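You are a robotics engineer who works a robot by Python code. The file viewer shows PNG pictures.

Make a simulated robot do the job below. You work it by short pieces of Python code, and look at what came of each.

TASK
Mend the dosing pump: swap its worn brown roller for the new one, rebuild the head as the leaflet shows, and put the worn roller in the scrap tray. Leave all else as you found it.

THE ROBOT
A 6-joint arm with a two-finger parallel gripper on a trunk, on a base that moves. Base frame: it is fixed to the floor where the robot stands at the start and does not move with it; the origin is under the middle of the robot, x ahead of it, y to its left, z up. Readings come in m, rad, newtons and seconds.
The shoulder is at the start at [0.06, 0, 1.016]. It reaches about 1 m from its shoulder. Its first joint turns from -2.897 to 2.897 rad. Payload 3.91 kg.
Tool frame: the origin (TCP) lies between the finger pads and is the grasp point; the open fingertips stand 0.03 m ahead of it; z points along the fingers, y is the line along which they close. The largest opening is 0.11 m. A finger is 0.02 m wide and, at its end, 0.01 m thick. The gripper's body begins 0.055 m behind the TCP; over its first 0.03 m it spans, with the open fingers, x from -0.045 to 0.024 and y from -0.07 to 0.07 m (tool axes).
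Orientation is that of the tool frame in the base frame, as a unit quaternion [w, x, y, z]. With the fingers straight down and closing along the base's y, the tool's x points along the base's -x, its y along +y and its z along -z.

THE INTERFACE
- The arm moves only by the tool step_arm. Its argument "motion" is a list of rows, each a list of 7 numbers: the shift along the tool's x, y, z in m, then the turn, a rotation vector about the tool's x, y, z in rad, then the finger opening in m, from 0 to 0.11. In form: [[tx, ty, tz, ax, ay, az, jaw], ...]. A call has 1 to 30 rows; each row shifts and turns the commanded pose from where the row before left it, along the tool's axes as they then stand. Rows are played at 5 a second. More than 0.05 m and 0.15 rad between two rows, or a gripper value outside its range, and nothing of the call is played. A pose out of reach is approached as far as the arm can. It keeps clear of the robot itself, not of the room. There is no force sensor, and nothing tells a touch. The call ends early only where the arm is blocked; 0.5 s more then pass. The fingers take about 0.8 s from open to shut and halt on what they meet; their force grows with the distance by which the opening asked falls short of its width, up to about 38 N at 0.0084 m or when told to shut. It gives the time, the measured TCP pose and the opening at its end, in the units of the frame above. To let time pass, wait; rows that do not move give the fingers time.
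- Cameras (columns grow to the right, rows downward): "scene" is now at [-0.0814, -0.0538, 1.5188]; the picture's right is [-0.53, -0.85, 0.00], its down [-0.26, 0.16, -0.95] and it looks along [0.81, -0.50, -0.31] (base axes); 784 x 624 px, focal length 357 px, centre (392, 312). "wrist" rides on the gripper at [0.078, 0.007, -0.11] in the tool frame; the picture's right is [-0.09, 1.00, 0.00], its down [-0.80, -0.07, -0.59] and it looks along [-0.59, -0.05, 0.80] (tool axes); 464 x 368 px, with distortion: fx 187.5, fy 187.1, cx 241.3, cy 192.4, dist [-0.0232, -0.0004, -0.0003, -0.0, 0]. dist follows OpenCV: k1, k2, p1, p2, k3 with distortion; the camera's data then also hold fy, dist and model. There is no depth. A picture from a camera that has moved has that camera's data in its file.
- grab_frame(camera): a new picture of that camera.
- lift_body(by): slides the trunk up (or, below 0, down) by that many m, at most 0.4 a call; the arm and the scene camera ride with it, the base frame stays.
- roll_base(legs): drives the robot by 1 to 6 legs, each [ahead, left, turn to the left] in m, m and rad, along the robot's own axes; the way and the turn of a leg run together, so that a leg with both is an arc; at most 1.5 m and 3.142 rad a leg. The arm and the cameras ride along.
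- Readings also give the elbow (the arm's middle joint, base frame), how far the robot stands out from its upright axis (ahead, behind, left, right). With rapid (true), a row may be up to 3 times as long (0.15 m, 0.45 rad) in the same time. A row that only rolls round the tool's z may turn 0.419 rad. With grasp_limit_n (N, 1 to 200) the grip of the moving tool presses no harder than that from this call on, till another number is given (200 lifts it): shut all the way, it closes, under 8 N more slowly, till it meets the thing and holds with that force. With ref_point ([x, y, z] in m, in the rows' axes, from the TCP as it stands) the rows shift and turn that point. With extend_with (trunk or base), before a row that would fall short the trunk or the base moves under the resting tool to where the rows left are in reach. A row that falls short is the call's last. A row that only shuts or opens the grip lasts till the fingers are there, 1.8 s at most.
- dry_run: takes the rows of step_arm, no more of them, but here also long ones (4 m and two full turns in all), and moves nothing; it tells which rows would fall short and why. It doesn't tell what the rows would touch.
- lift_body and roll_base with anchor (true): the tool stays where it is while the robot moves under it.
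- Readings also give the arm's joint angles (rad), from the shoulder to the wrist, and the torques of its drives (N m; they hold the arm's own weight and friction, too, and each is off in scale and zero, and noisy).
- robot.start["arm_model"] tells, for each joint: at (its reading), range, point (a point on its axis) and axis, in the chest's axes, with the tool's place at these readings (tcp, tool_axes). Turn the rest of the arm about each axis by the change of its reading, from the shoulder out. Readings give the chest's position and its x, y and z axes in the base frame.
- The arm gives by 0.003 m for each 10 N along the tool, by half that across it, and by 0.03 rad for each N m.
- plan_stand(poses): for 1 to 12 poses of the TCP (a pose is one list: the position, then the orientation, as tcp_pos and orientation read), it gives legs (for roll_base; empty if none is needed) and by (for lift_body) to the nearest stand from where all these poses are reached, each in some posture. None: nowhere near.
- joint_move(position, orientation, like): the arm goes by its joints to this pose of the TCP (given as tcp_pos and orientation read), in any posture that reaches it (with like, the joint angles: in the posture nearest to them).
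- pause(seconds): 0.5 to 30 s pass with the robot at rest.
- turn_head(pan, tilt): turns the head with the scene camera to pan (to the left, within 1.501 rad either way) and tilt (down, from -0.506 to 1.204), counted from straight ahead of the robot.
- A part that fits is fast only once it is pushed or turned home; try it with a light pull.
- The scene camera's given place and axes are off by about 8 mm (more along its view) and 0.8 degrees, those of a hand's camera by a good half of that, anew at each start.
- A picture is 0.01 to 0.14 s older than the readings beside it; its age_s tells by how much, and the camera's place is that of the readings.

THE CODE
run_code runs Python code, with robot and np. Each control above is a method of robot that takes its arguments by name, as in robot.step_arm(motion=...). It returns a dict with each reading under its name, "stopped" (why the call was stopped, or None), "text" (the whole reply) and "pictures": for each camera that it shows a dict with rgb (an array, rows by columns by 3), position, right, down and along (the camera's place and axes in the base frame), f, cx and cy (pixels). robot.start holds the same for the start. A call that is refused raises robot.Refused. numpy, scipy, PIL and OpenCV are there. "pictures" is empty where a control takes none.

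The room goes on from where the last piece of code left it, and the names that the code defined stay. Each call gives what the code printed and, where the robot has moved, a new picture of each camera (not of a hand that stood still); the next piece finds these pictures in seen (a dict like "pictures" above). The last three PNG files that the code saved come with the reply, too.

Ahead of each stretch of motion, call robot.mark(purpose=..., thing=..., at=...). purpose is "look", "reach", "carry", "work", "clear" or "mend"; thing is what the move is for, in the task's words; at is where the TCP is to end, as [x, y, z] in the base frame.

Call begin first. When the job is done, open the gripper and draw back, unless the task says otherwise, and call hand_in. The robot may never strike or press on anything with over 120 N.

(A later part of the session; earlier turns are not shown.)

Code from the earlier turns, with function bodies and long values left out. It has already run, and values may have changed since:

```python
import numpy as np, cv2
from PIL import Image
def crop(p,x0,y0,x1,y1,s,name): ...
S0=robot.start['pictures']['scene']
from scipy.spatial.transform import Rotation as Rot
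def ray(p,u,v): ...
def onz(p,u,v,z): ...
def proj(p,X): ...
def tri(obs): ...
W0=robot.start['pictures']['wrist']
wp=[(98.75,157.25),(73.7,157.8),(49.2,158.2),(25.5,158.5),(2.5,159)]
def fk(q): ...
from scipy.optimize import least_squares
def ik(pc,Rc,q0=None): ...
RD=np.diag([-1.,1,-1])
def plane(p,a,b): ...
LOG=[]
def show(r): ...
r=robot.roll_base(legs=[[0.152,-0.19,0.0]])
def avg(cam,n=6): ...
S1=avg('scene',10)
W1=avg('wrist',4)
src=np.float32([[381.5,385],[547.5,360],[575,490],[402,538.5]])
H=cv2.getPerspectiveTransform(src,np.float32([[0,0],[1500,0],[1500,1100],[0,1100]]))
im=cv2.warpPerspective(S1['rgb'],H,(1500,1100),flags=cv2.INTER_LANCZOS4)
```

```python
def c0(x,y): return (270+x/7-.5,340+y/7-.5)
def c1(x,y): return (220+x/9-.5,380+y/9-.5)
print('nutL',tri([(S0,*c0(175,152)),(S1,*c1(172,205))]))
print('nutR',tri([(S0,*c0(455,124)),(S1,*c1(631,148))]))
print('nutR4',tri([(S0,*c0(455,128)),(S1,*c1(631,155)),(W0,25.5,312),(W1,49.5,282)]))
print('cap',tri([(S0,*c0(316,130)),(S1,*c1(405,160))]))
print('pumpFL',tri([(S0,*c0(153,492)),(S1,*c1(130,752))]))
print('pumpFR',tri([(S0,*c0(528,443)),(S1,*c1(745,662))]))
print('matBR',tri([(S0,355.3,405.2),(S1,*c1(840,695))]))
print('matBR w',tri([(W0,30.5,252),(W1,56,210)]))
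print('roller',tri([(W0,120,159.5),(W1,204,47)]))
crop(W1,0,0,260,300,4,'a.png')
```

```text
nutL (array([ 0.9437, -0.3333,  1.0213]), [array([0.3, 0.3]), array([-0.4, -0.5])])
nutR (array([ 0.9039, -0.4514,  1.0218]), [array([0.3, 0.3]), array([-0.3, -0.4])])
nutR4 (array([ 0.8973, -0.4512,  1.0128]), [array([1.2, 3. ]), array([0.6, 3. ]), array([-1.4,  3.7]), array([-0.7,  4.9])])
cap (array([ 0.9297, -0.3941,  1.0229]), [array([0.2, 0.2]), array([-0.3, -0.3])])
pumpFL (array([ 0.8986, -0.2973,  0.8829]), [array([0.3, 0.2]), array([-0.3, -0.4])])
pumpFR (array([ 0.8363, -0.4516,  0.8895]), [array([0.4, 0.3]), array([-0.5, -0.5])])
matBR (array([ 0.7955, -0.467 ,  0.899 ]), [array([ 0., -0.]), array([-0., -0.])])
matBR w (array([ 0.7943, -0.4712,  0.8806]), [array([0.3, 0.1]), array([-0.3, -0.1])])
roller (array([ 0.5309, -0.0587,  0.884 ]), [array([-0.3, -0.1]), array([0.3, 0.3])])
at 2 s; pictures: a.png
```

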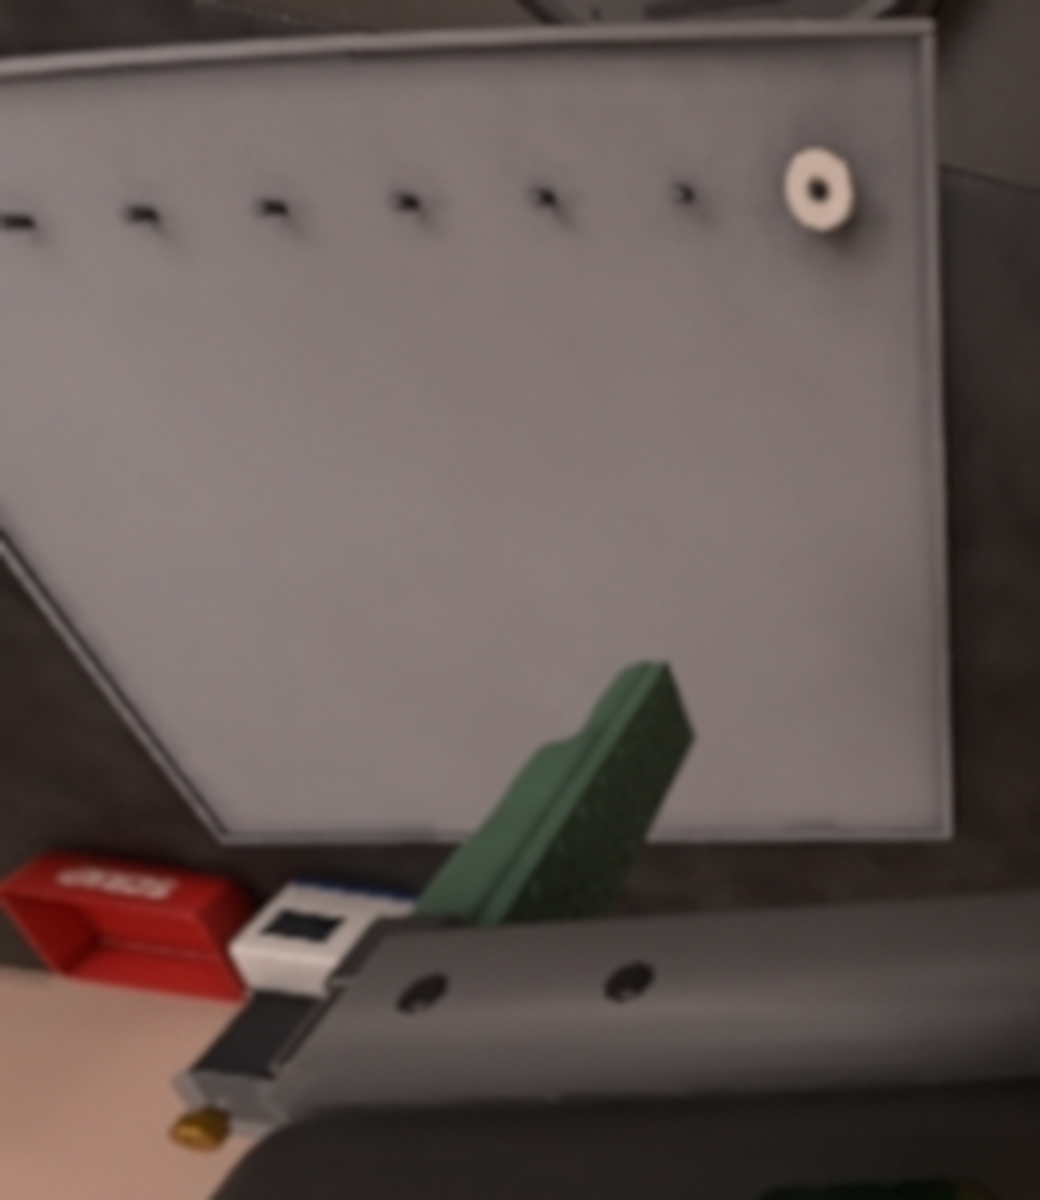

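```python
def Rz(a): return Rot.from_euler('z',a).as_matrix()
def Rtool(yaw): return Rz(yaw)@RD
def q2R(q): return Rot.from_quat([q[1],q[2],q[3],q[0]]).as_matrix()
def yaw_of(R): M=R@RD.T; return np.arctan2(M[1,0],M[0,0])
CMD={}
def plan(wps,amax=0.45):
    # wps: dicts p, yaw, jaw, v (speed of the leg that ends there), r (corner radius)
    P=[CMD['p'].copy()];Y=[CMD['yaw']];J=[CMD['jaw']];V=[0];RR=[0]
    for w in wps:
        P.append(np.array(w.get('p',P[-1]),float));Y.append(w.get('yaw',Y[-1]));J.append(w.get('jaw',J[-1]));V.append(w.get('v',0.2));RR.append(w.get('r',0.0))
    X=[np.r_[p,y,j] for p,y,j in zip(P,Y,J)]
    def ln(a,b): return max(np.linalg.norm(b[:3]-a[:3]),abs(b[3]-a[3])*0.33,1e-6)
    pts=[X[0]];vs=[V[1]]
    n=len(X)
    for i in range(1,n):
        a=pts[-1];b=X[i]
        r=0 if i==n-1 else min(RR[i],0.999*ln(a,b),0.5*ln(b,X[i+1]))
        b1=b+(a-b)*r/ln(a,b)
        m=max(2,int(ln(a,b1)/0.0005))
        for s in np.linspace(0,1,m+1)[1:]: pts.append(a+(b1-a)*s);vs.append(V[i])
        if r>0:
            b2=b+(X[i+1]-b)*r/ln(b,X[i+1]);m=max(4,int(2*r/0.0005))
            for s in np.linspace(0,1,m+1)[1:]:
                pts.append((1-s)**2*b1+2*s*(1-s)*b+s*s*b2);vs.append(min(V[i]*(1-s)+V[i+1]*s,max(0.04,np.sqrt(0.6*r))))
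        elif i<n-1:
            d1=(b-a)[:3];d2=(X[i+1]-b)[:3]
            if d1@d2<0.95*np.linalg.norm(d1)*np.linalg.norm(d2): vs[-1]=0.01
    pts=np.array(pts);vs=np.array(vs,float);vs[0]=vs[-1]=0.004
    ds=np.array([ln(a,b) for a,b in zip(pts[:-1],pts[1:])])
    for k in range(1,len(vs)): vs[k]=min(vs[k],np.sqrt(vs[k-1]**2+2*amax*ds[k-1]))
    for k in range(len(vs)-2,-1,-1): vs[k]=min(vs[k],np.sqrt(vs[k+1]**2+2*amax*ds[k]))
    t=np.r_[0,np.cumsum(2*ds/(vs[1:]+vs[:-1]))]
    N=max(1,int(np.ceil(t[-1]/0.2)))
    ts=np.linspace(0,t[-1],N+1)[1:]
    return np.array([np.interp(ts,t,pts[:,k]) for k in range(5)]).T
def rows_of(S):
    p=CMD['p'].copy();R=CMD['R'].copy();rows=[]
    for s in S:
        Rn=Rtool(s[3]);rows.append([*map(float,R.T@(s[:3]-p)),*map(float,Rot.from_matrix(R.T@Rn).as_rotvec()),float(np.clip(s[4],0,0.11))]);p=s[:3];R=Rn
    return rows
def rep(r):
    e=np.array(r['tcp_pos'])-CMD['p'];a=Rot.from_matrix(q2R(r['orientation'])@CMD['R'].T).as_rotvec()
    LOG.append(dict(p=CMD['p'].copy(),yaw=CMD['yaw'],jaw=CMD['jaw'],r={k:v for k,v in r.items() if k not in('pictures','text')}))
    print('t',r['clock'],'cmd',CMD['p'],round(CMD['yaw'],3),'err mm',np.round(e*1e3,1),'mrad',np.round(a*1e3,0),'w',r['width'],'tq',r['joint torques'],'chestz',r['chest position'][2],'stopped',r['stopped'])
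def play(S,**kw):
    global last
    for i in range(0,len(S),30):
        s=S[i:i+30];r=robot.step_arm(motion=rows_of(s),**kw)
        CMD.update(p=s[-1][:3].copy(),yaw=float(s[-1][3]),R=Rtool(s[-1][3]),jaw=float(s[-1][4]));last=r
        if r['stopped']: rep(r);print(r['text']);raise RuntimeError('stopped')
    rep(r);return r
def go(*wps,**kw): return play(plan(list(wps)),**kw)
def grip(j,**kw): return play(np.array([[*CMD['p'],CMD['yaw'],j]]),**kw)
V={}
def snap(name,n=4):
    p=avg('wrist',n);p['cp']=CMD['p'].copy();p['cR']=CMD['R'].copy();p['mp']=np.array(last['tcp_pos']);p['mR']=q2R(last['orientation']);p['w']=last['width'];V[name]=p;return p
robot.mark(purpose='reach',thing='dosing pump',at=[0.623,-0.015,1.193])
last=robot.lift_body(by=0.1);show(last)
CMD.update(p=np.array(last['tcp_pos']),R=q2R(last['orientation']),yaw=yaw_of(q2R(last['orientation'])),jaw=0.11)
snap('lift')
robot.mark(purpose='reach',thing='left brass nut',at=[0.83,-0.36,1.10])
go(dict(p=[0.83,-0.36,1.10],yaw=-0.32,jaw=0.11))
p=snap('a1');crop(p,120,60,360,260,5,'a.png')
```

```text
{'stopped': None, 'clock': 3.9, 'tcp_pos': [0.6239, -0.0141, 1.1937], 'orientation': [-0.002, 0.0, 1.0, -0.001], 'width': 0.1103, 'joint angles': [-0.552, 0.363, 0.0, 1.454, 0.0, 1.325, 0.55], 'joint torques': [0.18, -10.3, -0.62, -6.79, -1.15, 0.28, 0.07], 'robot x, y, heading': [0.1525, -0.1933, -0.004], 'chest position': [0.1514, -0.1918, 1.1141]}
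t 7.4 cmd [ 0.83 -0.36  1.1 ] -0.32 err mm [ 0.3  0.2 -0.3] mrad [ 1. -8.  1.] w 0.1103 tq [-0.97, -17.48, -0.39, -6.78, -1.22, 0.24, 0.12] chestz 1.1153 stopped None
at 7 s; pictures: scene, wrist, a.png
```

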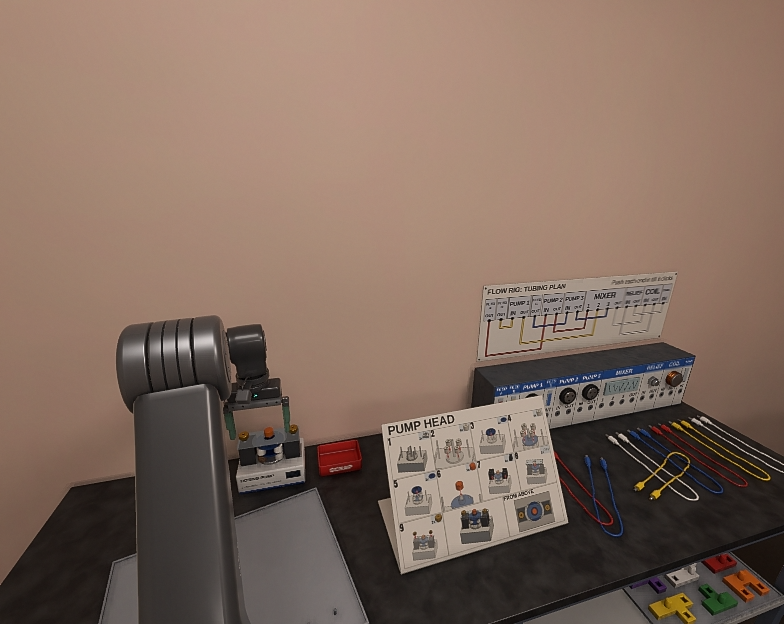

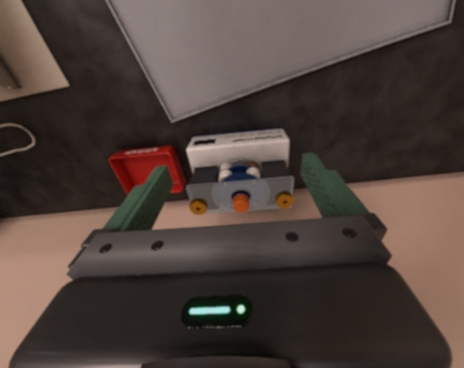

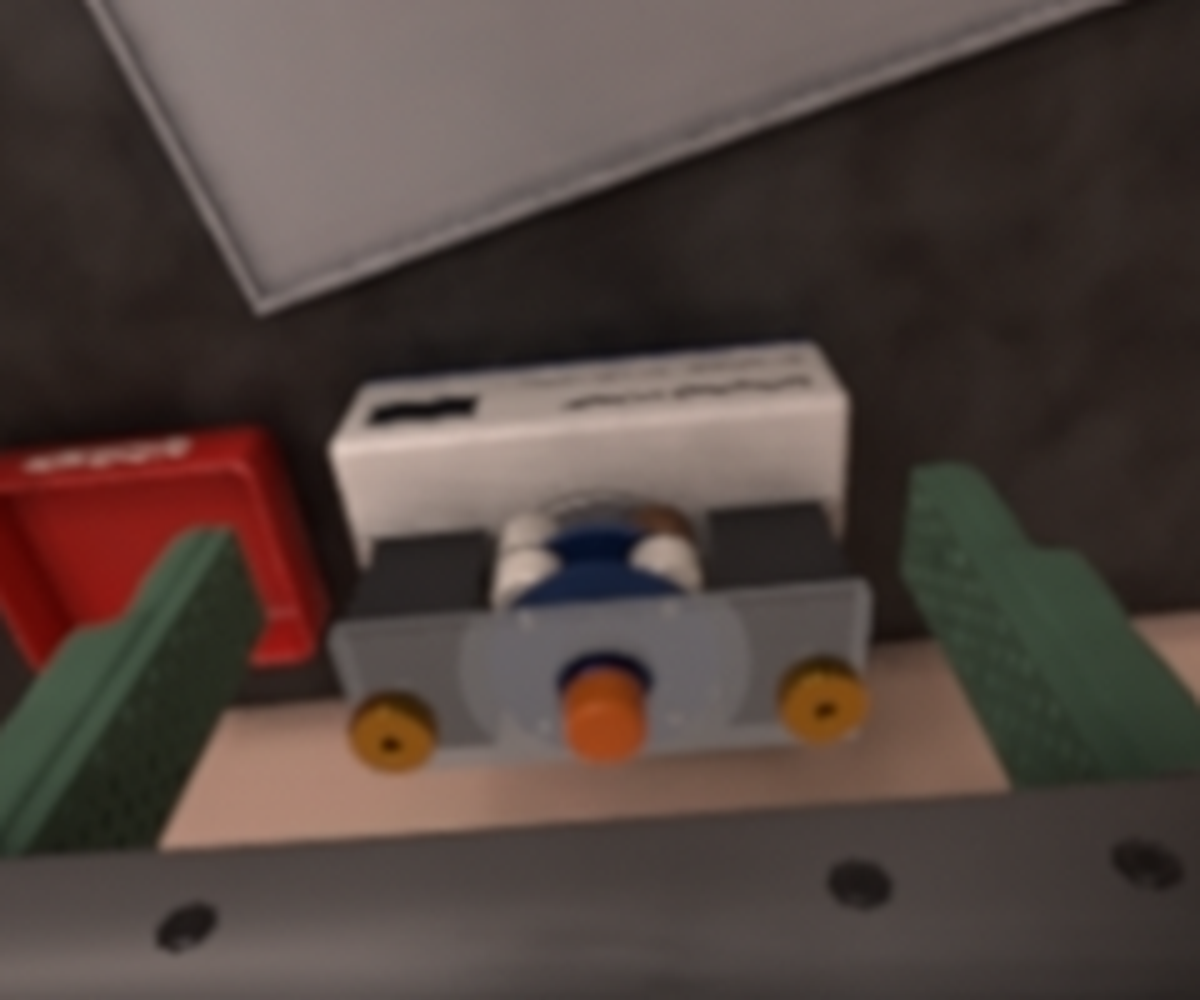

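```python
S2=avg('scene',4)
def ca(x,y,x0=120,y0=60,s=5): return (x0+x/s-.5,y0+y/s-.5)
A1=V['a1']
print('nutL',tri([(S0,*c0(175,150)),(S1,*c1(172,200)),(A1,*ca(825,709))]))
print('nutR',tri([(S0,*c0(455,121)),(S1,*c1(631,143)),(A1,*ca(391,744))]))
print('nutR w',tri([(W0,25,312.5),(W1,49,283),(A1,*ca(391,744))]))
print('matBR',tri([(W0,30.5,252),(W1,56,210),(A1,*ca(260,312))]))
print('matBL',tri([(W1,237,209),(A1,453,23),(V['lift'],*proj(V['lift'],[0.83,-0.04,0.875]))]))
print('matBL',tri([(W1,237,209),(A1,453,23)]))
print(q2R(last['orientation']).T@(A1['position']-np.array(last['tcp_pos'])),q2R(last['orientation']).T@np.array([A1['right'],A1['down'],A1['along']]).T)
robot.mark(purpose='reach',thing='left brass nut',at=[0.925,-0.335,1.065])
go(dict(p=[0.915,-0.335,1.07],yaw=-0.32,jaw=0.05,v=0.12))
p=snap('a2');crop(p,60,60,320,260,5,'a.png')
```

```text
nutL (array([ 0.9147, -0.3317,  1.0358]), [array([2.3, 0. ]), array([0.3, 0.6]), array([6.6, 1.3])])
nutR (array([ 0.8795, -0.4428,  1.0357]), [array([0.6, 0.1]), array([-1.3,  0.7]), array([-1.2,  1.7])])
nutR w (array([ 0.9   , -0.4607,  1.0032]), [array([-0.1, -0.1]), array([0.3, 0.3]), array([-0.1, -0.1])])
matBR (array([ 0.7975, -0.4771,  0.8773]), [array([ 0.3, -0.2]), array([-0.6,  0.1]), array([0.3, 0.1])])
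matBL (array([ 0.8349, -0.0428,  0.8718]), [array([ 1.2, -0.4]), array([-0.5, -1. ]), array([-0.8,  0.9])])
matBL (array([ 0.8349, -0.0451,  0.8744]), [array([0.2, 0.4]), array([-0.6, -0.4])])
[ 0.0781  0.0057 -0.1102] [[-0.0884 -0.8017 -0.5912]
 [ 0.9961 -0.071  -0.0526]
 [ 0.0002 -0.5935  0.8047]]
t 9.0 cmd [ 0.915 -0.335  1.07 ] -0.32 err mm [ 0.6 -1.1  0.1] mrad [-1. -4. -1.] w 0.0505 tq [-0.66, -20.21, -0.71, -6.92, -1.03, 0.12, 0.03] chestz 1.1153 stopped None
at 9 s; pictures: scene, wrist, a.png
```

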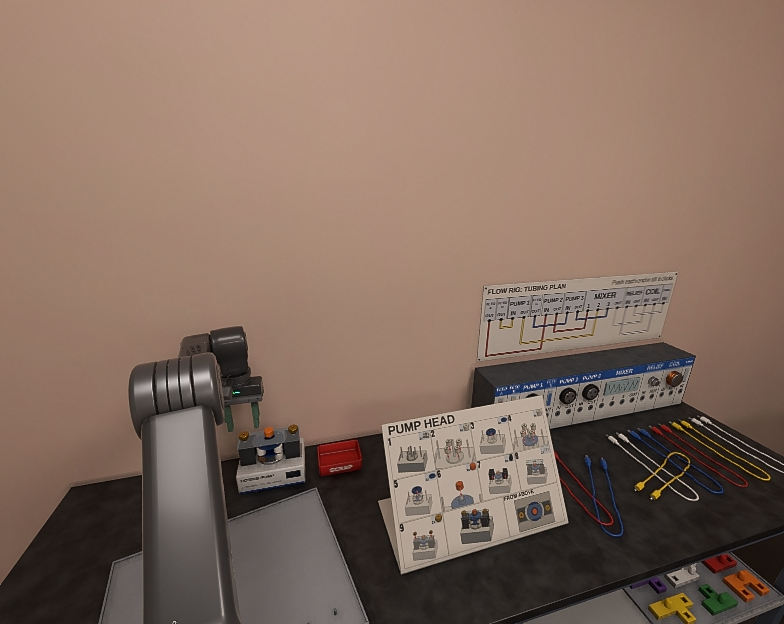

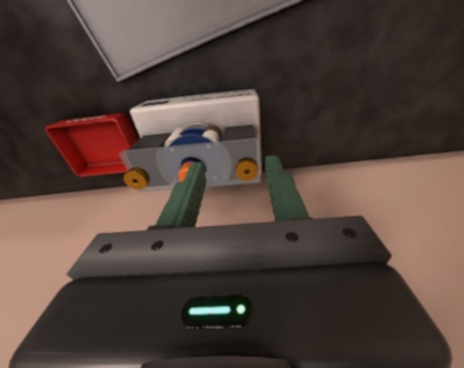

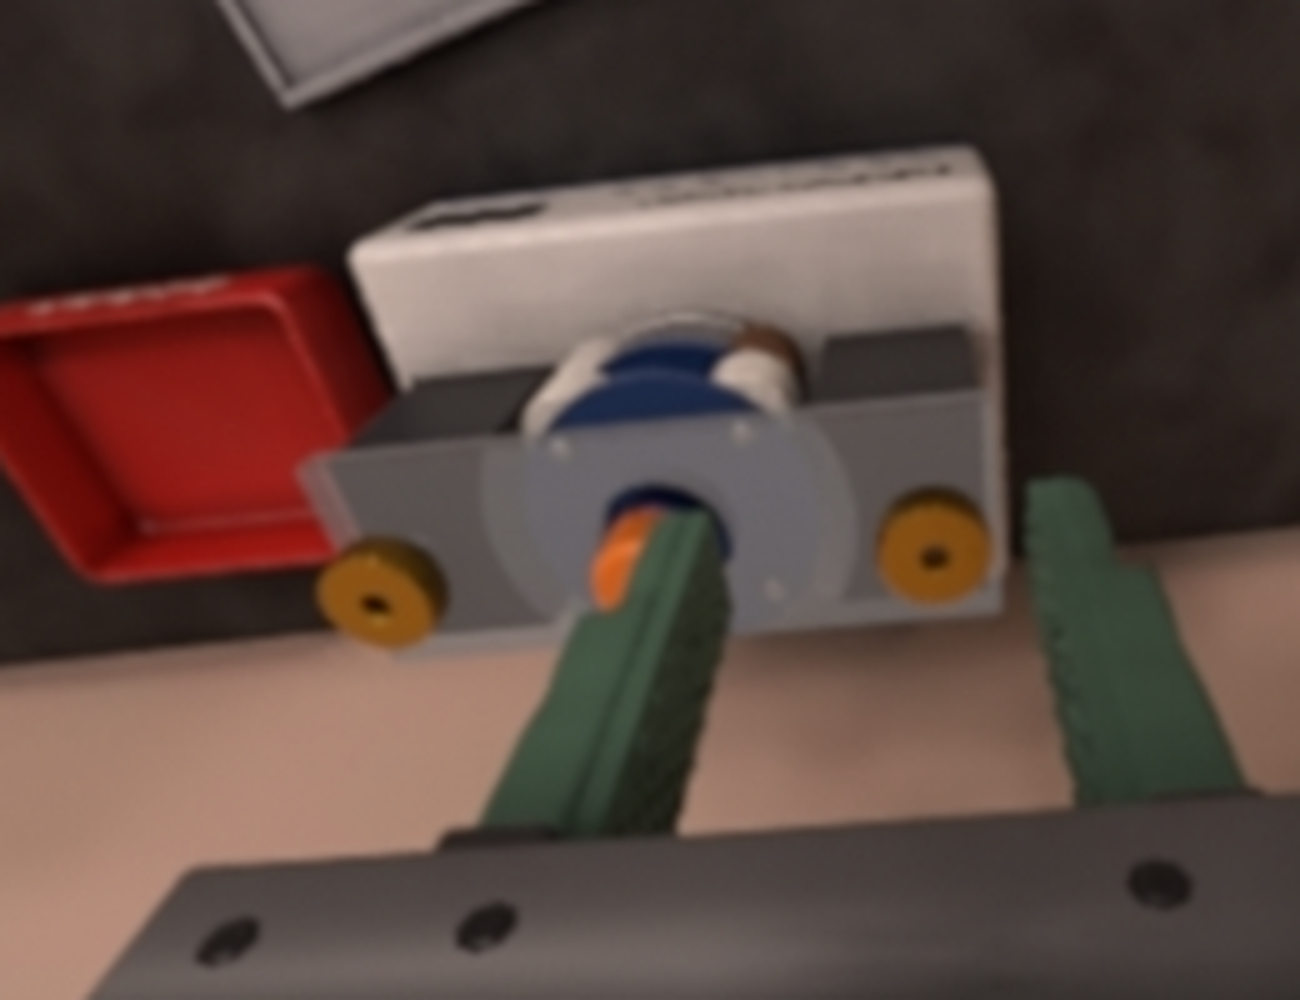

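```python
from PIL import ImageDraw
A2=V['a2']
def mount(p):
    R=p['mR'];return R.T@(p['position']-p['mp']),R.T@np.array([p['right'],p['down'],p['along']]).T
for k in V: print(k,*mount(V[k]))
T0=np.mean([mount(V[k])[0] for k in V],0);U,_,Vt=np.linalg.svd(np.mean([mount(V[k])[1] for k in V],0));M0=U@Vt
INTR={k:A2[k] for k in('f','fy','cx','cy','dist')}
def cam(pos,R,T=None,M=None):
    T=TC if T is None else T;M=MC if M is None else M
    A=R@M;return dict(INTR,position=pos+R@T,right=A[:,0],down=A[:,1],along=A[:,2])
TC,MC=T0.copy(),M0.copy()
def view(p,x0,y0,x1,y1,s,name=None,pts=(),lines=(),gain=1.0,grid=True,gamma=1.0):
    rgb=p['rgb'] if isinstance(p,dict) else p
    rgb=np.clip(255*(rgb/255.*gain)**gamma,0,255).astype(np.uint8)
    im=Image.fromarray(rgb).crop((x0,y0,x1,y1)).resize((int((x1-x0)*s),int((y1-y0)*s)),Image.BICUBIC);d=ImageDraw.Draw(im)
    f=lambda u,v:((u+.5-x0)*s,(v+.5-y0)*s)
    if grid:
        for u in range(-(-x0//10)*10,x1,10): d.line([f(u,y0-.5),(f(u,0)[0],8)],fill=(255,255,0));d.text((f(u,0)[0]+2,8),str(u),fill=(255,255,0))
        for v in range(-(-y0//10)*10,y1,10): d.line([(0,f(0,v)[1]),(8,f(0,v)[1])],fill=(255,255,0));d.text((10,f(0,v)[1]-5),str(v),fill=(255,255,0))
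    for u,v in pts:
        a,b=f(u,v);d.line([a-5,b,a+5,b],fill=(255,0,0));d.line([a,b-5,a,b+5],fill=(255,0,0))
    for L in lines: d.line([f(*q) for q in L],fill=(0,255,255))
    if name: im.save(name)
    return im
def finger_lines(w,c=None):
    c=c or cam(np.zeros(3),np.eye(3));L=[]
    for s in(-1,1):
        y=s*w/2;y2=s*(w/2+.01)
        L.append(proj(c,[[.01,y,-.03],[.01,y,.03],[-.01,y,.03],[-.01,y,-.03]]));L.append(proj(c,[[.01,y,.03],[.01,y2,.03],[.01,y2,.01]]))
    return L
view(A2,160,140,320,240,8,'a.png',lines=finger_lines(.0505),gain=1.6)
view(A1,110,140,370,240,5.5,'b.png',lines=finger_lines(.1103),gain=1.6)
```

```text
lift [ 0.0802  0.0042 -0.1082] [[-0.0887 -0.8004 -0.5929]
 [ 0.9961 -0.0718 -0.0521]
 [-0.0009 -0.5952  0.8036]]
a1 [ 0.0781  0.0057 -0.1102] [[-0.0884 -0.8017 -0.5912]
 [ 0.9961 -0.071  -0.0526]
 [ 0.0002 -0.5935  0.8047]]
a2 [ 0.0773  0.0073 -0.1101] [[-0.0871 -0.7996 -0.5941]
 [ 0.9962 -0.0694 -0.0527]
 [ 0.001  -0.5965  0.8027]]
at 9 s; pictures: a.png, b.png
```

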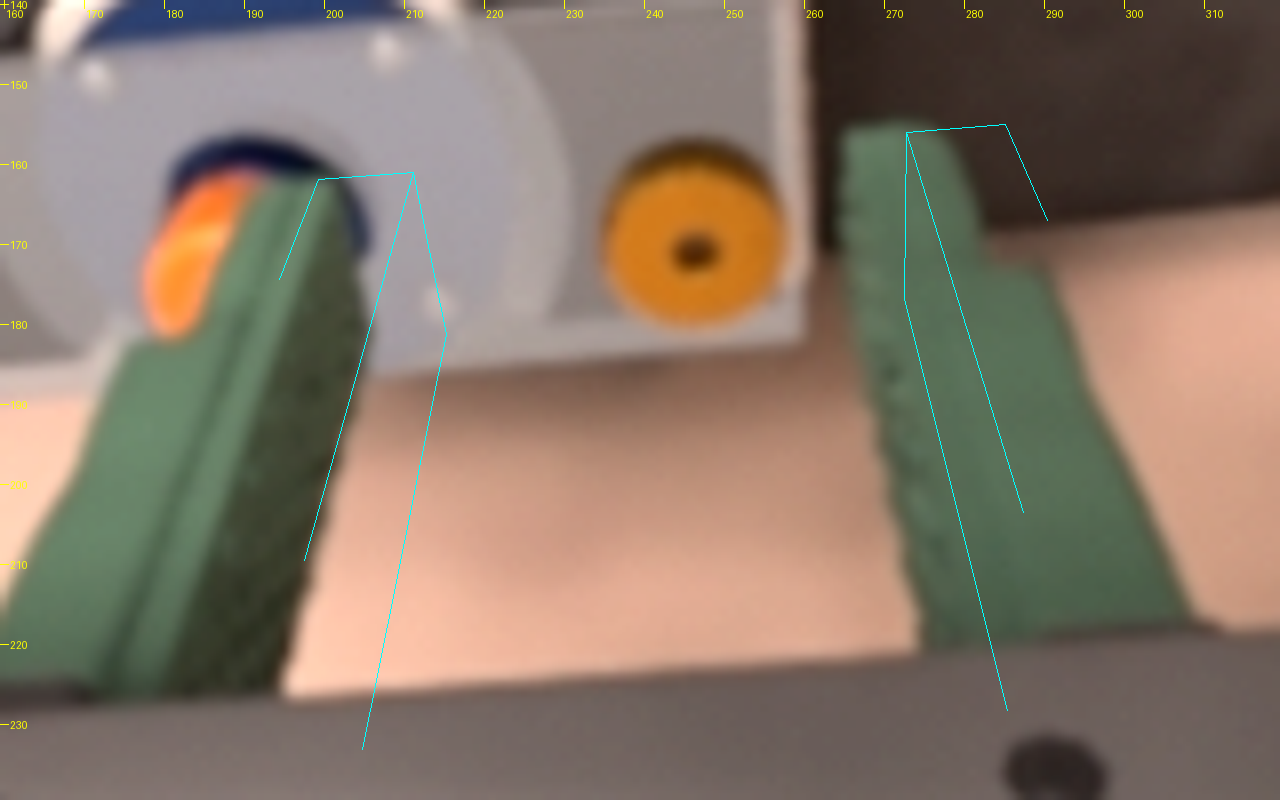

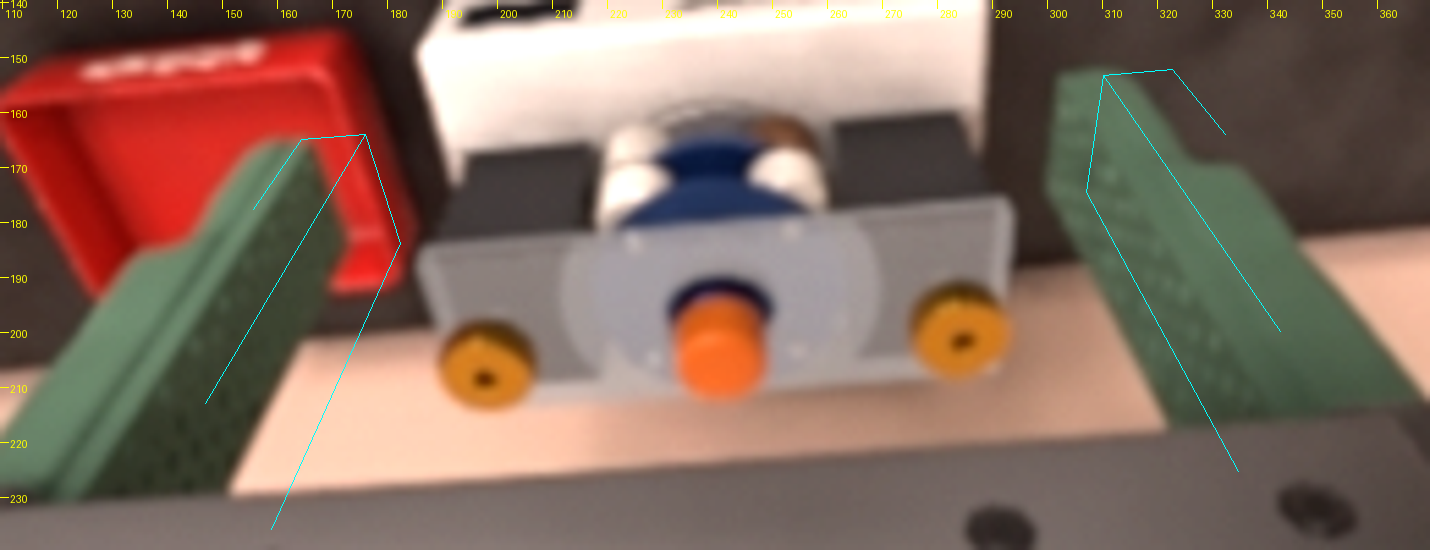

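```python
from scipy.ndimage import map_coordinates, gaussian_filter
def blob(p,u,v,r=3.0,sign=1,ch=(1/3,1/3,1/3)):
    g=p['rgb'].astype(float)@np.array(ch)
    y,x=np.mgrid[int(v-r-1):int(v+r+2)+1,int(u-r-1):int(u+r+2)+1];m=np.hypot(x-u,y-v)<=r+1;x=x[m];y=y[m];z=g[y,x]
    f=lambda a:a[0]+a[5]*(x-u)+a[6]*(y-v)+a[1]*np.exp(-((x-a[2])**2+(y-a[3])**2)/(2*a[4]**2))-z
    s=least_squares(f,[np.median(z),sign*30,u,v,r/2,0,0]).x
    return s[2],s[3]
def edge(p,u,v,n,k=3,ch=(1/3,1/3,1/3),sign=0):
    g=p['rgb'].astype(float)
    t=np.arange(-k,k+.01,.1);n=np.array(n,float)/np.linalg.norm(n);tt=np.array([-n[1],n[0]])
    pr=np.mean([[map_coordinates(g[...,c],[v+t*n[1]+o*tt[1],u+t*n[0]+o*tt[0]],order=1) for c in range(3)] for o in(-.7,0,.7)],0)
    d=np.gradient(gaussian_filter(pr,(0,6),mode='nearest'),axis=1)*10
    s=np.linalg.norm(d,axis=0) if ch is None else np.array(ch)@d
    s=np.abs(s) if sign==0 else s*sign
    i=np.argmax(s)
    return np.array([u,v])+t[i]*n,s[i],(3<i<len(t)-4)
OBS={}  # name -> list of (view,u,v)
def ob(n,k,u,v): OBS.setdefault(n,[]);OBS[n]=[o for o in OBS[n] if o[0]!=k]+[(k,u,v)]
V['w0']=dict(W0,mp=np.array(robot.start['tcp_pos']),mR=q2R(robot.start['orientation']))
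V['w1']=dict(W1,mp=np.array([0.6233,-0.0146,1.0928]),mR=q2R([-0.002,0.0,1.0,-0.001]))
for n,k,u,v,sg,r in [('nutL','a1',284.6,201.5,-1,3),('nutR','a1',197.8,208.3,-1,3),('nutL','a2',246.4,171,-1,4),('nutR','a2',134.7,180.3,-1,4),
   ('pFL','a1',253.6,181.3,1,2),('pFR','a1',224.8,183.2,1,2),('pBL','a1',254.4,203.2,1,2),('pFL','a2',207.8,145.5,1,2.5),('pFR','a2',171.5,149,1,2.5),('pBL','a2',214.3,177.3,1,2.5)]:
    b=blob(V[k],u,v,r,sg);print(n,k,np.round(b,2));ob(n,k,*b)
view(V['lift'],0,0,300,300,4,'a.png',gain=1.5)
view(A2,100,60,270,200,7,'b.png',gain=1.3)
view(A1,160,100,310,220,8,'c.png',gain=1.3)
```

```text
nutL a1 [284.59 201.6 ]
nutR a1 [197.64 208.49]
nutL a2 [246.41 171.29]
nutR a2 [134.52 180.45]
pFL a1 [242.26 182.08]
pFR a1 [187.3  183.81]
pBL a1 [254.49 203.36]
pFL a2 [207.56 145.31]
pFR a2 [171.24 148.66]
pBL a2 [214.23 177.32]
at 9 s; pictures: a.png, b.png, c.png
```

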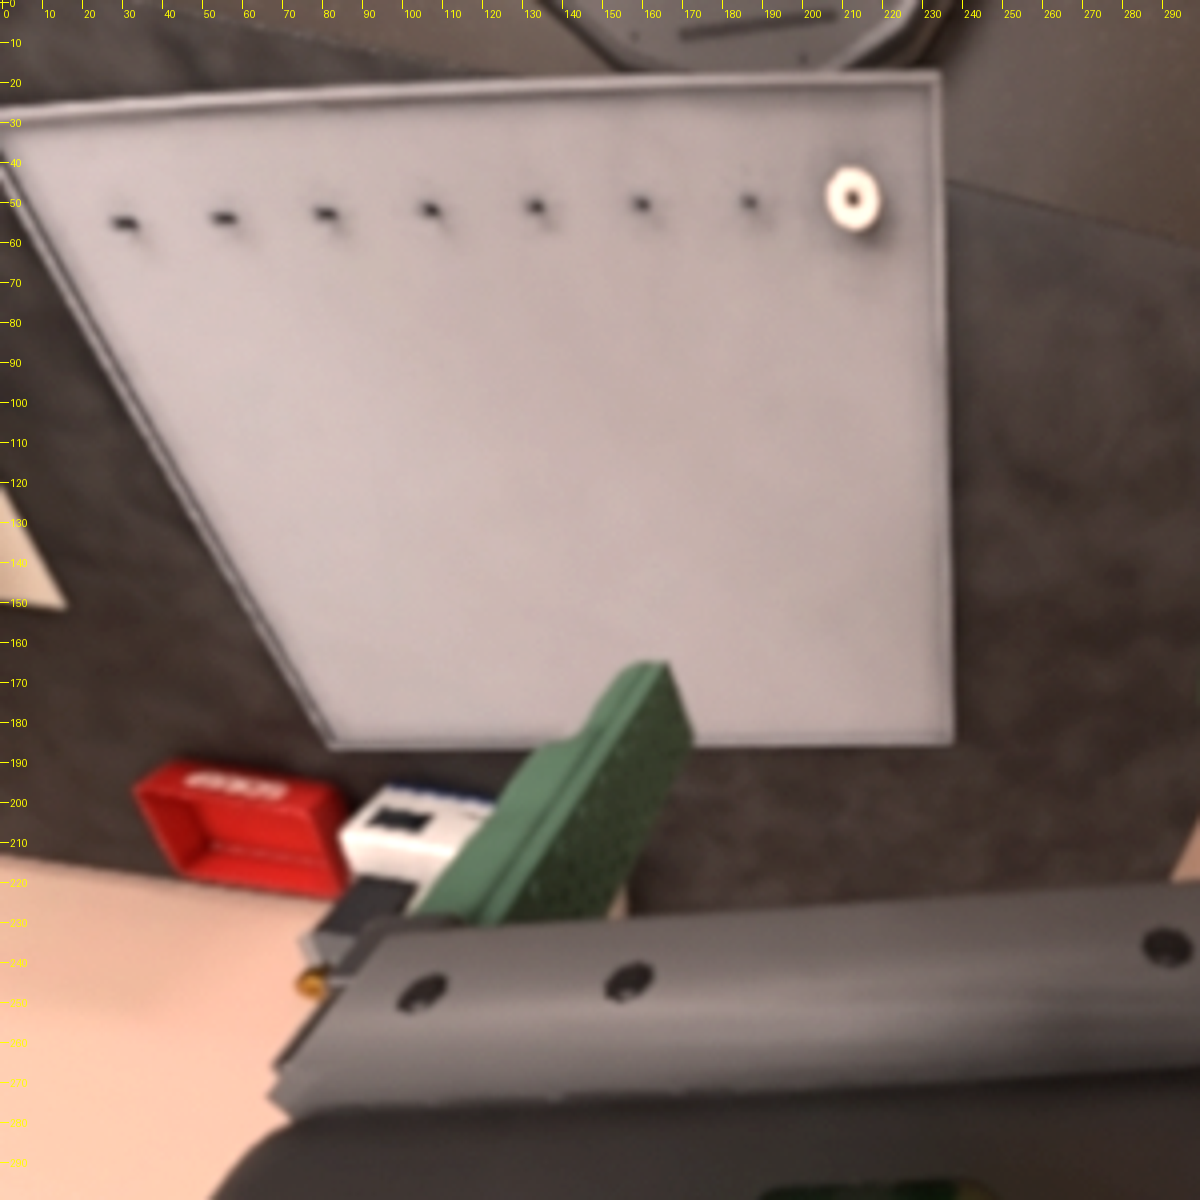

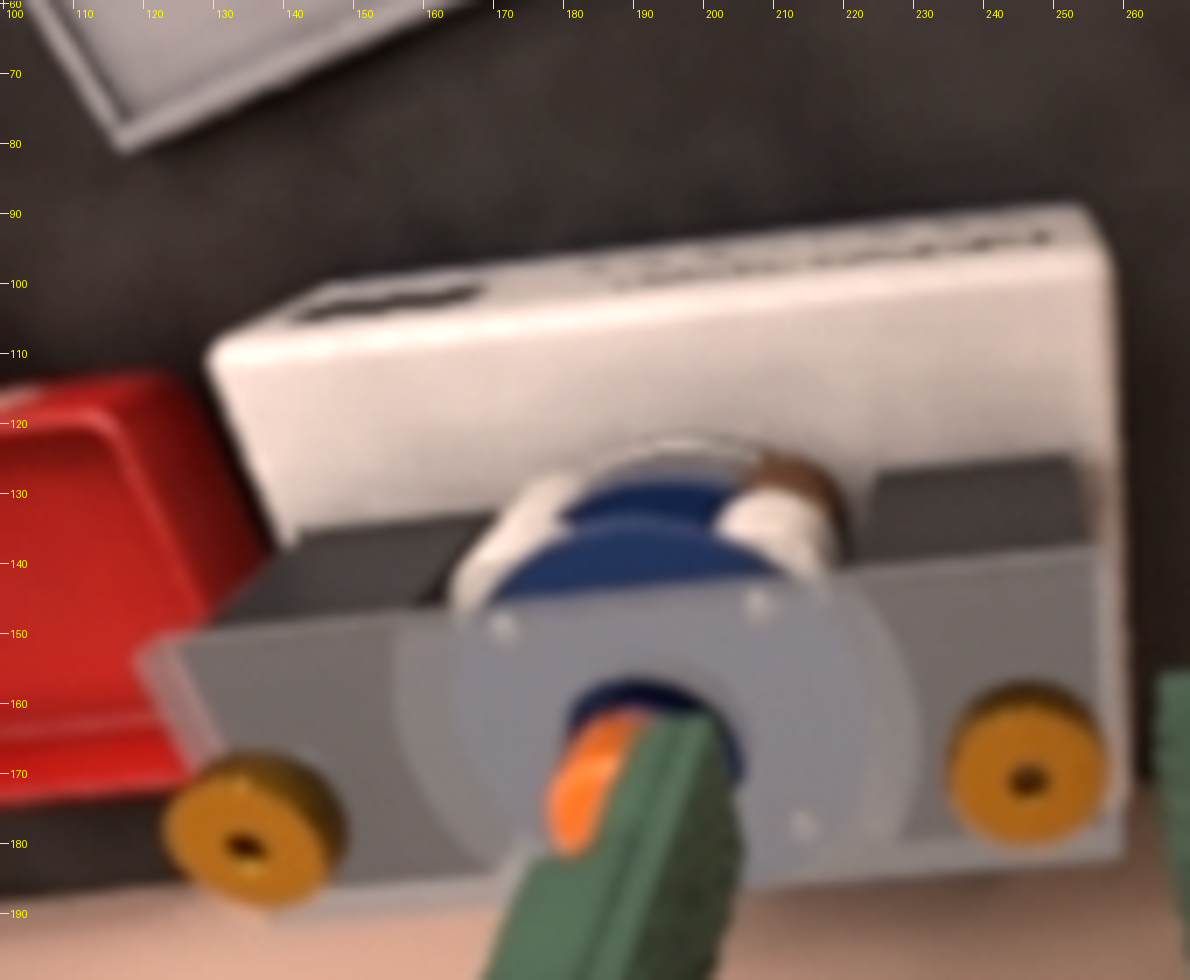

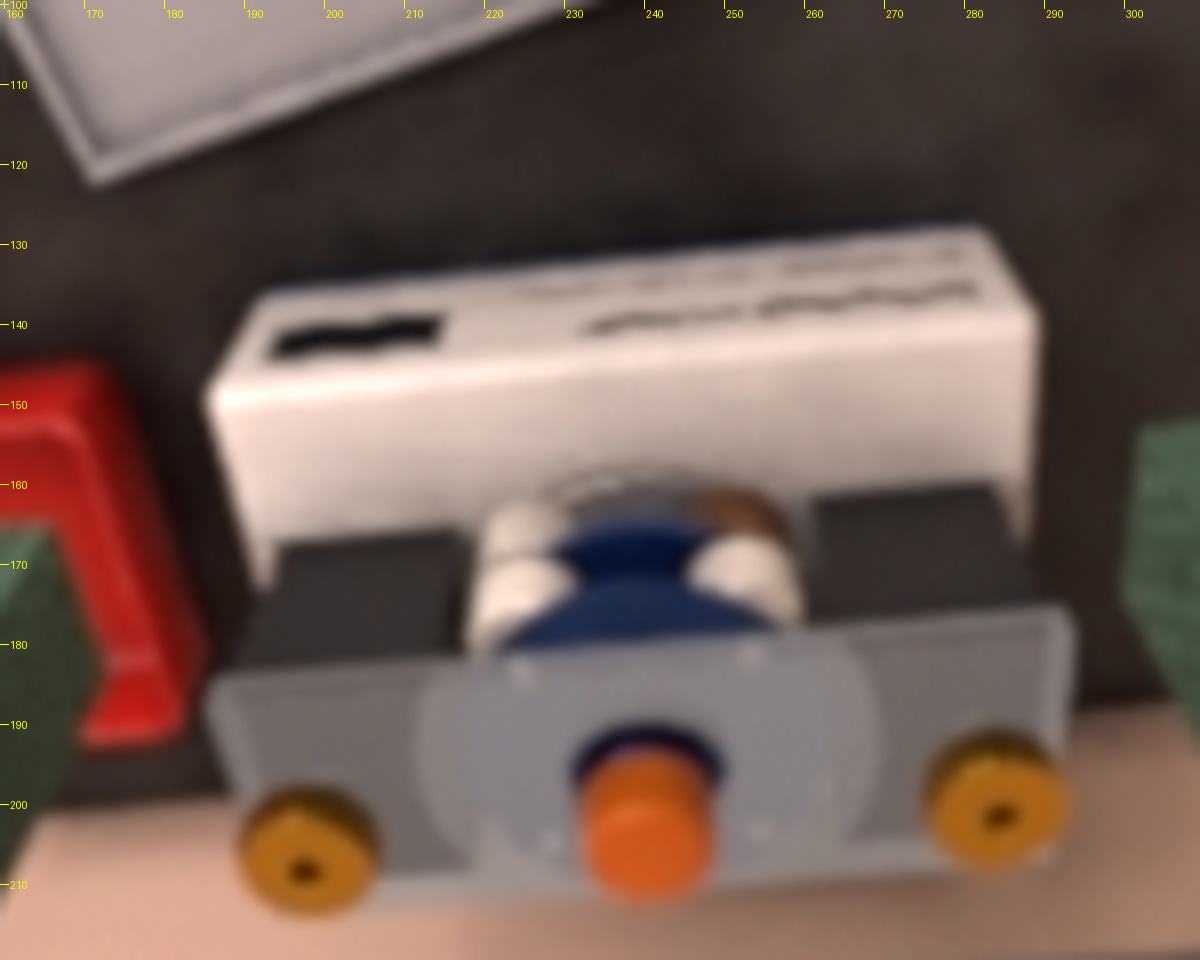

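```python
ob('pFL','a1',253.4,181.2);ob('pFR','a1',224.7,183.3)
for k,u,v in (('a1',171.2,122.3),('a2',117.2,81.2),('lift',81.5,186.7),('w1',55.5,210.5)): ob('matBR',k,u,v)
for k,u,v in (('lift',238,185.3),('w1',237.5,209.3)): ob('matBL',k,u,v)
for k,u,v in (('lift',234.5,17.2),('w1',233.3,4.5),('w0',137.3,133)): ob('matFL',k,u,v)
for k,u,v in (('lift',212.7,49),('w1',204.3,47),('w0',119.7,159.3)): ob('newtop',k,*blob(V[k],u,v,2.5,-1))
for i,(a,b,c) in enumerate(zip([(187,50),(160,50.4),(133.5,51),(107,52),(81,53)],[(170.8,48),(136,49),(101.5,50),(68,51.5),(35.5,53)],wp)):
    for k,q in (('lift',a),('w1',b),('w0',c)):
        if q[0]>6: ob('peg%d'%(i+1),k,*blob(V[k],*q,4,-1))
for k,u,v in (('a1',261.3,161.8),('a2',224.4,126.8)): ob('blkLi',k,u,v)
for k,u,v in (('a1',283.3,159.9),('a2',252.8,124.5)): ob('blkLo',k,u,v)
for k,u,v in (('a1',214.7,138.6),('a2',168.7,100.3)): ob('disp',k,u,v)
for k,u,v in (('a1',193.3,167.3),('a2',142,135.3)): ob('blkRo',k,u,v)
# finger edges: (view, side, xedge or 'tip', u, v)
FE=[]
def fe(k,side,kind,pts,n):
    for u,v in pts:
        e,s,ok=edge(V[k],u,v,n,2.5,ch=None)
        if ok: FE.append((k,side,kind,*e))
def lin(a,b,m): return [tuple(np.array(a)+(np.array(b)-np.array(a))*s) for s in np.linspace(0,1,m)]
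fe('a2',-1,'far',lin((204.2,190),(195.7,223),6),(1,.25));fe('a2',1,'far',lin((267,187),(273.7,217),6),(1,-.22))
fe('a1',-1,'far',lin((163,204),(152.5,226),5),(1,.5));fe('a1',1,'far',lin((309.5,193),(320.5,214),5),(1,-.5))
fe('lift',-1,'tip',lin((167.3,168),(171.5,180),4),(1,-.35));fe('lift',1,'tip',lin((301.6,157),(300,170),4),(1,.12))
fe('lift',-1,'end',[(162,164.7),(164,164.5)],(0,1));fe('lift',1,'end',[(305,152.5),(308,152.2)],(0,1))
fe('a2',-1,'end',[(197,161.7),(199,161.6)],(0,1));fe('a2',1,'end',[(268,155.1),(271,154.9)],(0,1));fe('a2',1,'tip',lin((264.7,159),(264.6,172),4),(1,0))
V['lift']['w']=.1103
def fline(side,kind,w,g):
    y=side*(w/2+g[0]);zt=.03+g[1];h=.01+g[2]
    return {'far':([-h,y,zt],[-h,y,-.02]),'near':([h,y,zt],[h,y,-.02]),'tip':([h,y,zt],[-h,y,zt]),'end':([h,y,zt],[h,y+side*.01,zt])}[kind]
PT={};DP={}
def vcam(k):
    d=DP.get(k,np.zeros(6));return cam(V[k]['mp']+d[:3],Rot.from_rotvec(d[3:]).as_matrix()@V[k]['mR'])
def ba(verbose=True,sp=0.0005,sr=0.0015):
    global TC,MC,FG
    names=[n for n in OBS if len(OBS[n])>1];views=sorted({o[0] for n in names for o in OBS[n]})
    X0=[PT[n] if n in PT else tri([(vcam(k),u,v) for k,u,v in OBS[n]])[0] for n in names]
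    x0=np.r_[TC-T0,Rot.from_matrix(MC@M0.T).as_rotvec(),np.zeros(3),np.ravel([DP.get(k,np.zeros(6)) for k in views]),np.ravel(X0)]
    nv=len(views);byv={k:[(i,u,v) for i,n in enumerate(names) for kk,u,v in OBS[n] if kk==k] for k in views}
    byv={k:np.array(v) for k,v in byv.items()}
    def f(x,det=False):
        T=T0+x[:3];M=Rot.from_rotvec(x[3:6]).as_matrix()@M0;g=x[6:9];D=x[9:9+6*nv].reshape(nv,6);X=x[9+6*nv:].reshape(-1,3)
        r=[x[:3]/.005,x[3:6]/.008,g/np.array([.0004,.0005,.0004])];out=[]
        for k,d in zip(views,D):
            s=2 if k in('w0','w1') else 1
            r+=[d[:3]/(sp*s),d[3:]/(sr*s)]
            c=cam(V[k]['mp']+d[:3],Rot.from_rotvec(d[3:]).as_matrix()@V[k]['mR'],T,M);b=byv[k]
            e=np.atleast_2d(proj(c,X[b[:,0].astype(int)]))-b[:,1:];r.append(e.ravel()/.35);out.append((k,[names[int(i)] for i in b[:,0]],e))
        c=cam(np.zeros(3),np.eye(3),T,M);ef=[]
        for k,side,kind,u,v in FE:
            a,b=proj(c,fline(side,kind,V[k]['w'],g));t=(b-a)/np.linalg.norm(b-a);ef.append(t[0]*(v-a[1])-t[1]*(u-a[0]))
        r.append(np.array(ef)/.5)
        return (out,ef) if det else np.concatenate(r)
    s=least_squares(f,x0,loss='soft_l1',f_scale=2,x_scale=1e-3);x=s.x
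    TC=T0+x[:3];MC=Rot.from_rotvec(x[3:6]).as_matrix()@M0;FG=x[6:9]
    sd=np.sqrt(np.diag(np.linalg.inv(s.jac.T@s.jac)))
    for k,d in zip(views,x[9:9+6*nv].reshape(nv,6)): DP[k]=d
    for i,n in enumerate(names): PT[n]=x[9+6*nv+3*i:][:3]
    print('T',TC,'sd',sd[:3]*1e3,'rot',x[3:6],sd[3:6],'finger',FG*1e3)
    if verbose:
        out,ef=f(x,True)
        for k,ns,e in out: print(k,np.round(DP[k]*1e3,1),'rms',np.round(np.sqrt((e**2).mean()),2),[(n,np.round(q,1).tolist()) for n,q in zip(ns,e) if np.abs(q).max()>.7])
        print(np.round(ef,1))
        for i,n in enumerate(names): print(n,PT[n],np.round(sd[9+6*nv+3*i:][:3]*1e3,1))
ba()
```

```text
T [ 0.0779  0.0112 -0.1092] sd [0.6902 0.3981 0.9157] rot [-0.0119 -0.0029  0.0009] [0.0024 0.0051 0.002 ] finger [ 0.6878 -0.0047 -0.3435]
a1 [ 0.  -0.3 -0.1 -0.3 -0.  -0.5] rms 0.12 []
a2 [-0.1  0.2  0.2 -0.2  0.3  0.2] rms 0.1 []
lift [ 0.2  0.1 -0.2  1.2 -0.1  0.1] rms 0.29 [('matBR', [0.8, 0.1]), ('newtop', [0.2, 0.8])]
w0 [-0.2 -0.2  0.3 -1.8  0.8  0.6] rms 0.33 [('newtop', [0.8, 0.4])]
w1 [-0.1  0.3 -0.1  0.1 -1.8  1. ] rms 0.57 [('newtop', [-0.8, -2.2])]
[-0.1  0.1  0.1  0.2  0.3  0.3 -0.3 -0.2 -0.3 -0.1  0.3 -0.2 -0.2 -0.2 -0.  -0.1 -0.1  0.1 -0.  -0.1 -0.1 -0.  -0.  -0.1  0.   0.1  0.1 -0.1 -0.1  0.2  0.
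 -0.3  0.4  0.   0.2 -0.2 -0.1 -0.3 -0.1  0.4  0.6 -0. ]
nutL [ 0.9409 -0.3339  1.0056] [2.  0.7 3.2]
nutR [ 0.9021 -0.4524  1.0045] [1.1 1.6 2.3]
pFL [ 0.9068 -0.3659  0.9801] [1.3 0.9 2.8]
pFR [ 0.8941 -0.4063  0.9781] [1.1 1.2 2.6]
pBL [ 0.9474 -0.3796  0.9796] [2.  1.2 3.3]
matBR [ 0.8028 -0.4732  0.8688] [1.3 1.2 2.5]
matBL [ 0.8399 -0.0341  0.8693] [7.2 1.4 9.4]
matFL [ 0.4905 -0.0047  0.8679] [1.6 0.9 2.8]
newtop [ 0.5333 -0.0481  0.8827] [1.7 1.1 3. ]
peg1 [ 0.5282 -0.0972  0.8709] [1.6 1.2 2.9]
peg2 [ 0.524  -0.1469  0.8708] [1.6 1.6 3.1]
peg3 [ 0.5199 -0.1964  0.8708] [1.6 2.  3.3]
peg4 [ 0.5158 -0.2461  0.8704] [1.6 2.5 3.5]
peg5 [ 0.5111 -0.2999  0.8651] [1.7 4.5 5.7]
blkLi [ 0.9089 -0.3492  0.9295] [1.4 0.9 3.7]
blkLo [ 0.9225 -0.3142  0.9255] [1.7 0.7 4. ]
disp [ 0.8537 -0.4112  0.892 ] [1.2 1.3 3.6]
blkRo [ 0.8746 -0.4605  0.923 ] [1.2 1.8 3.2]
at 9 s; pictures: none, as the robot has not moved
```

```python
YP=-0.3165
robot.mark(purpose='reach',thing='left brass nut',at=[0.941,-0.334,1.024])
go(dict(p=[0.9405,-0.3337,1.058],yaw=YP,jaw=0.042,v=0.08,r=0.008),dict(p=[0.9405,-0.3337,1.046],v=0.05))
p=snap('a3');view(p,110,60,290,210,7,'a.png',pts=[proj(vcam('a3'),PT[n]) for n in PT],gain=1.3)
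S3=avg('scene',4);view(S3,215,390,315,500,9,'b.png',gain=1.4)
```

```text
t 10.3 cmd [ 0.9405 -0.3337  1.046 ] -0.317 err mm [ 0.5 -0.9  0.8] mrad [ 0.  0. -7.] w 0.0414 tq [0.01, -20.71, -0.45, -7.28, -1.19, 0.23, 0.06] chestz 1.1153 stopped None
at 10 s; pictures: scene, wrist, a.png, b.png
```

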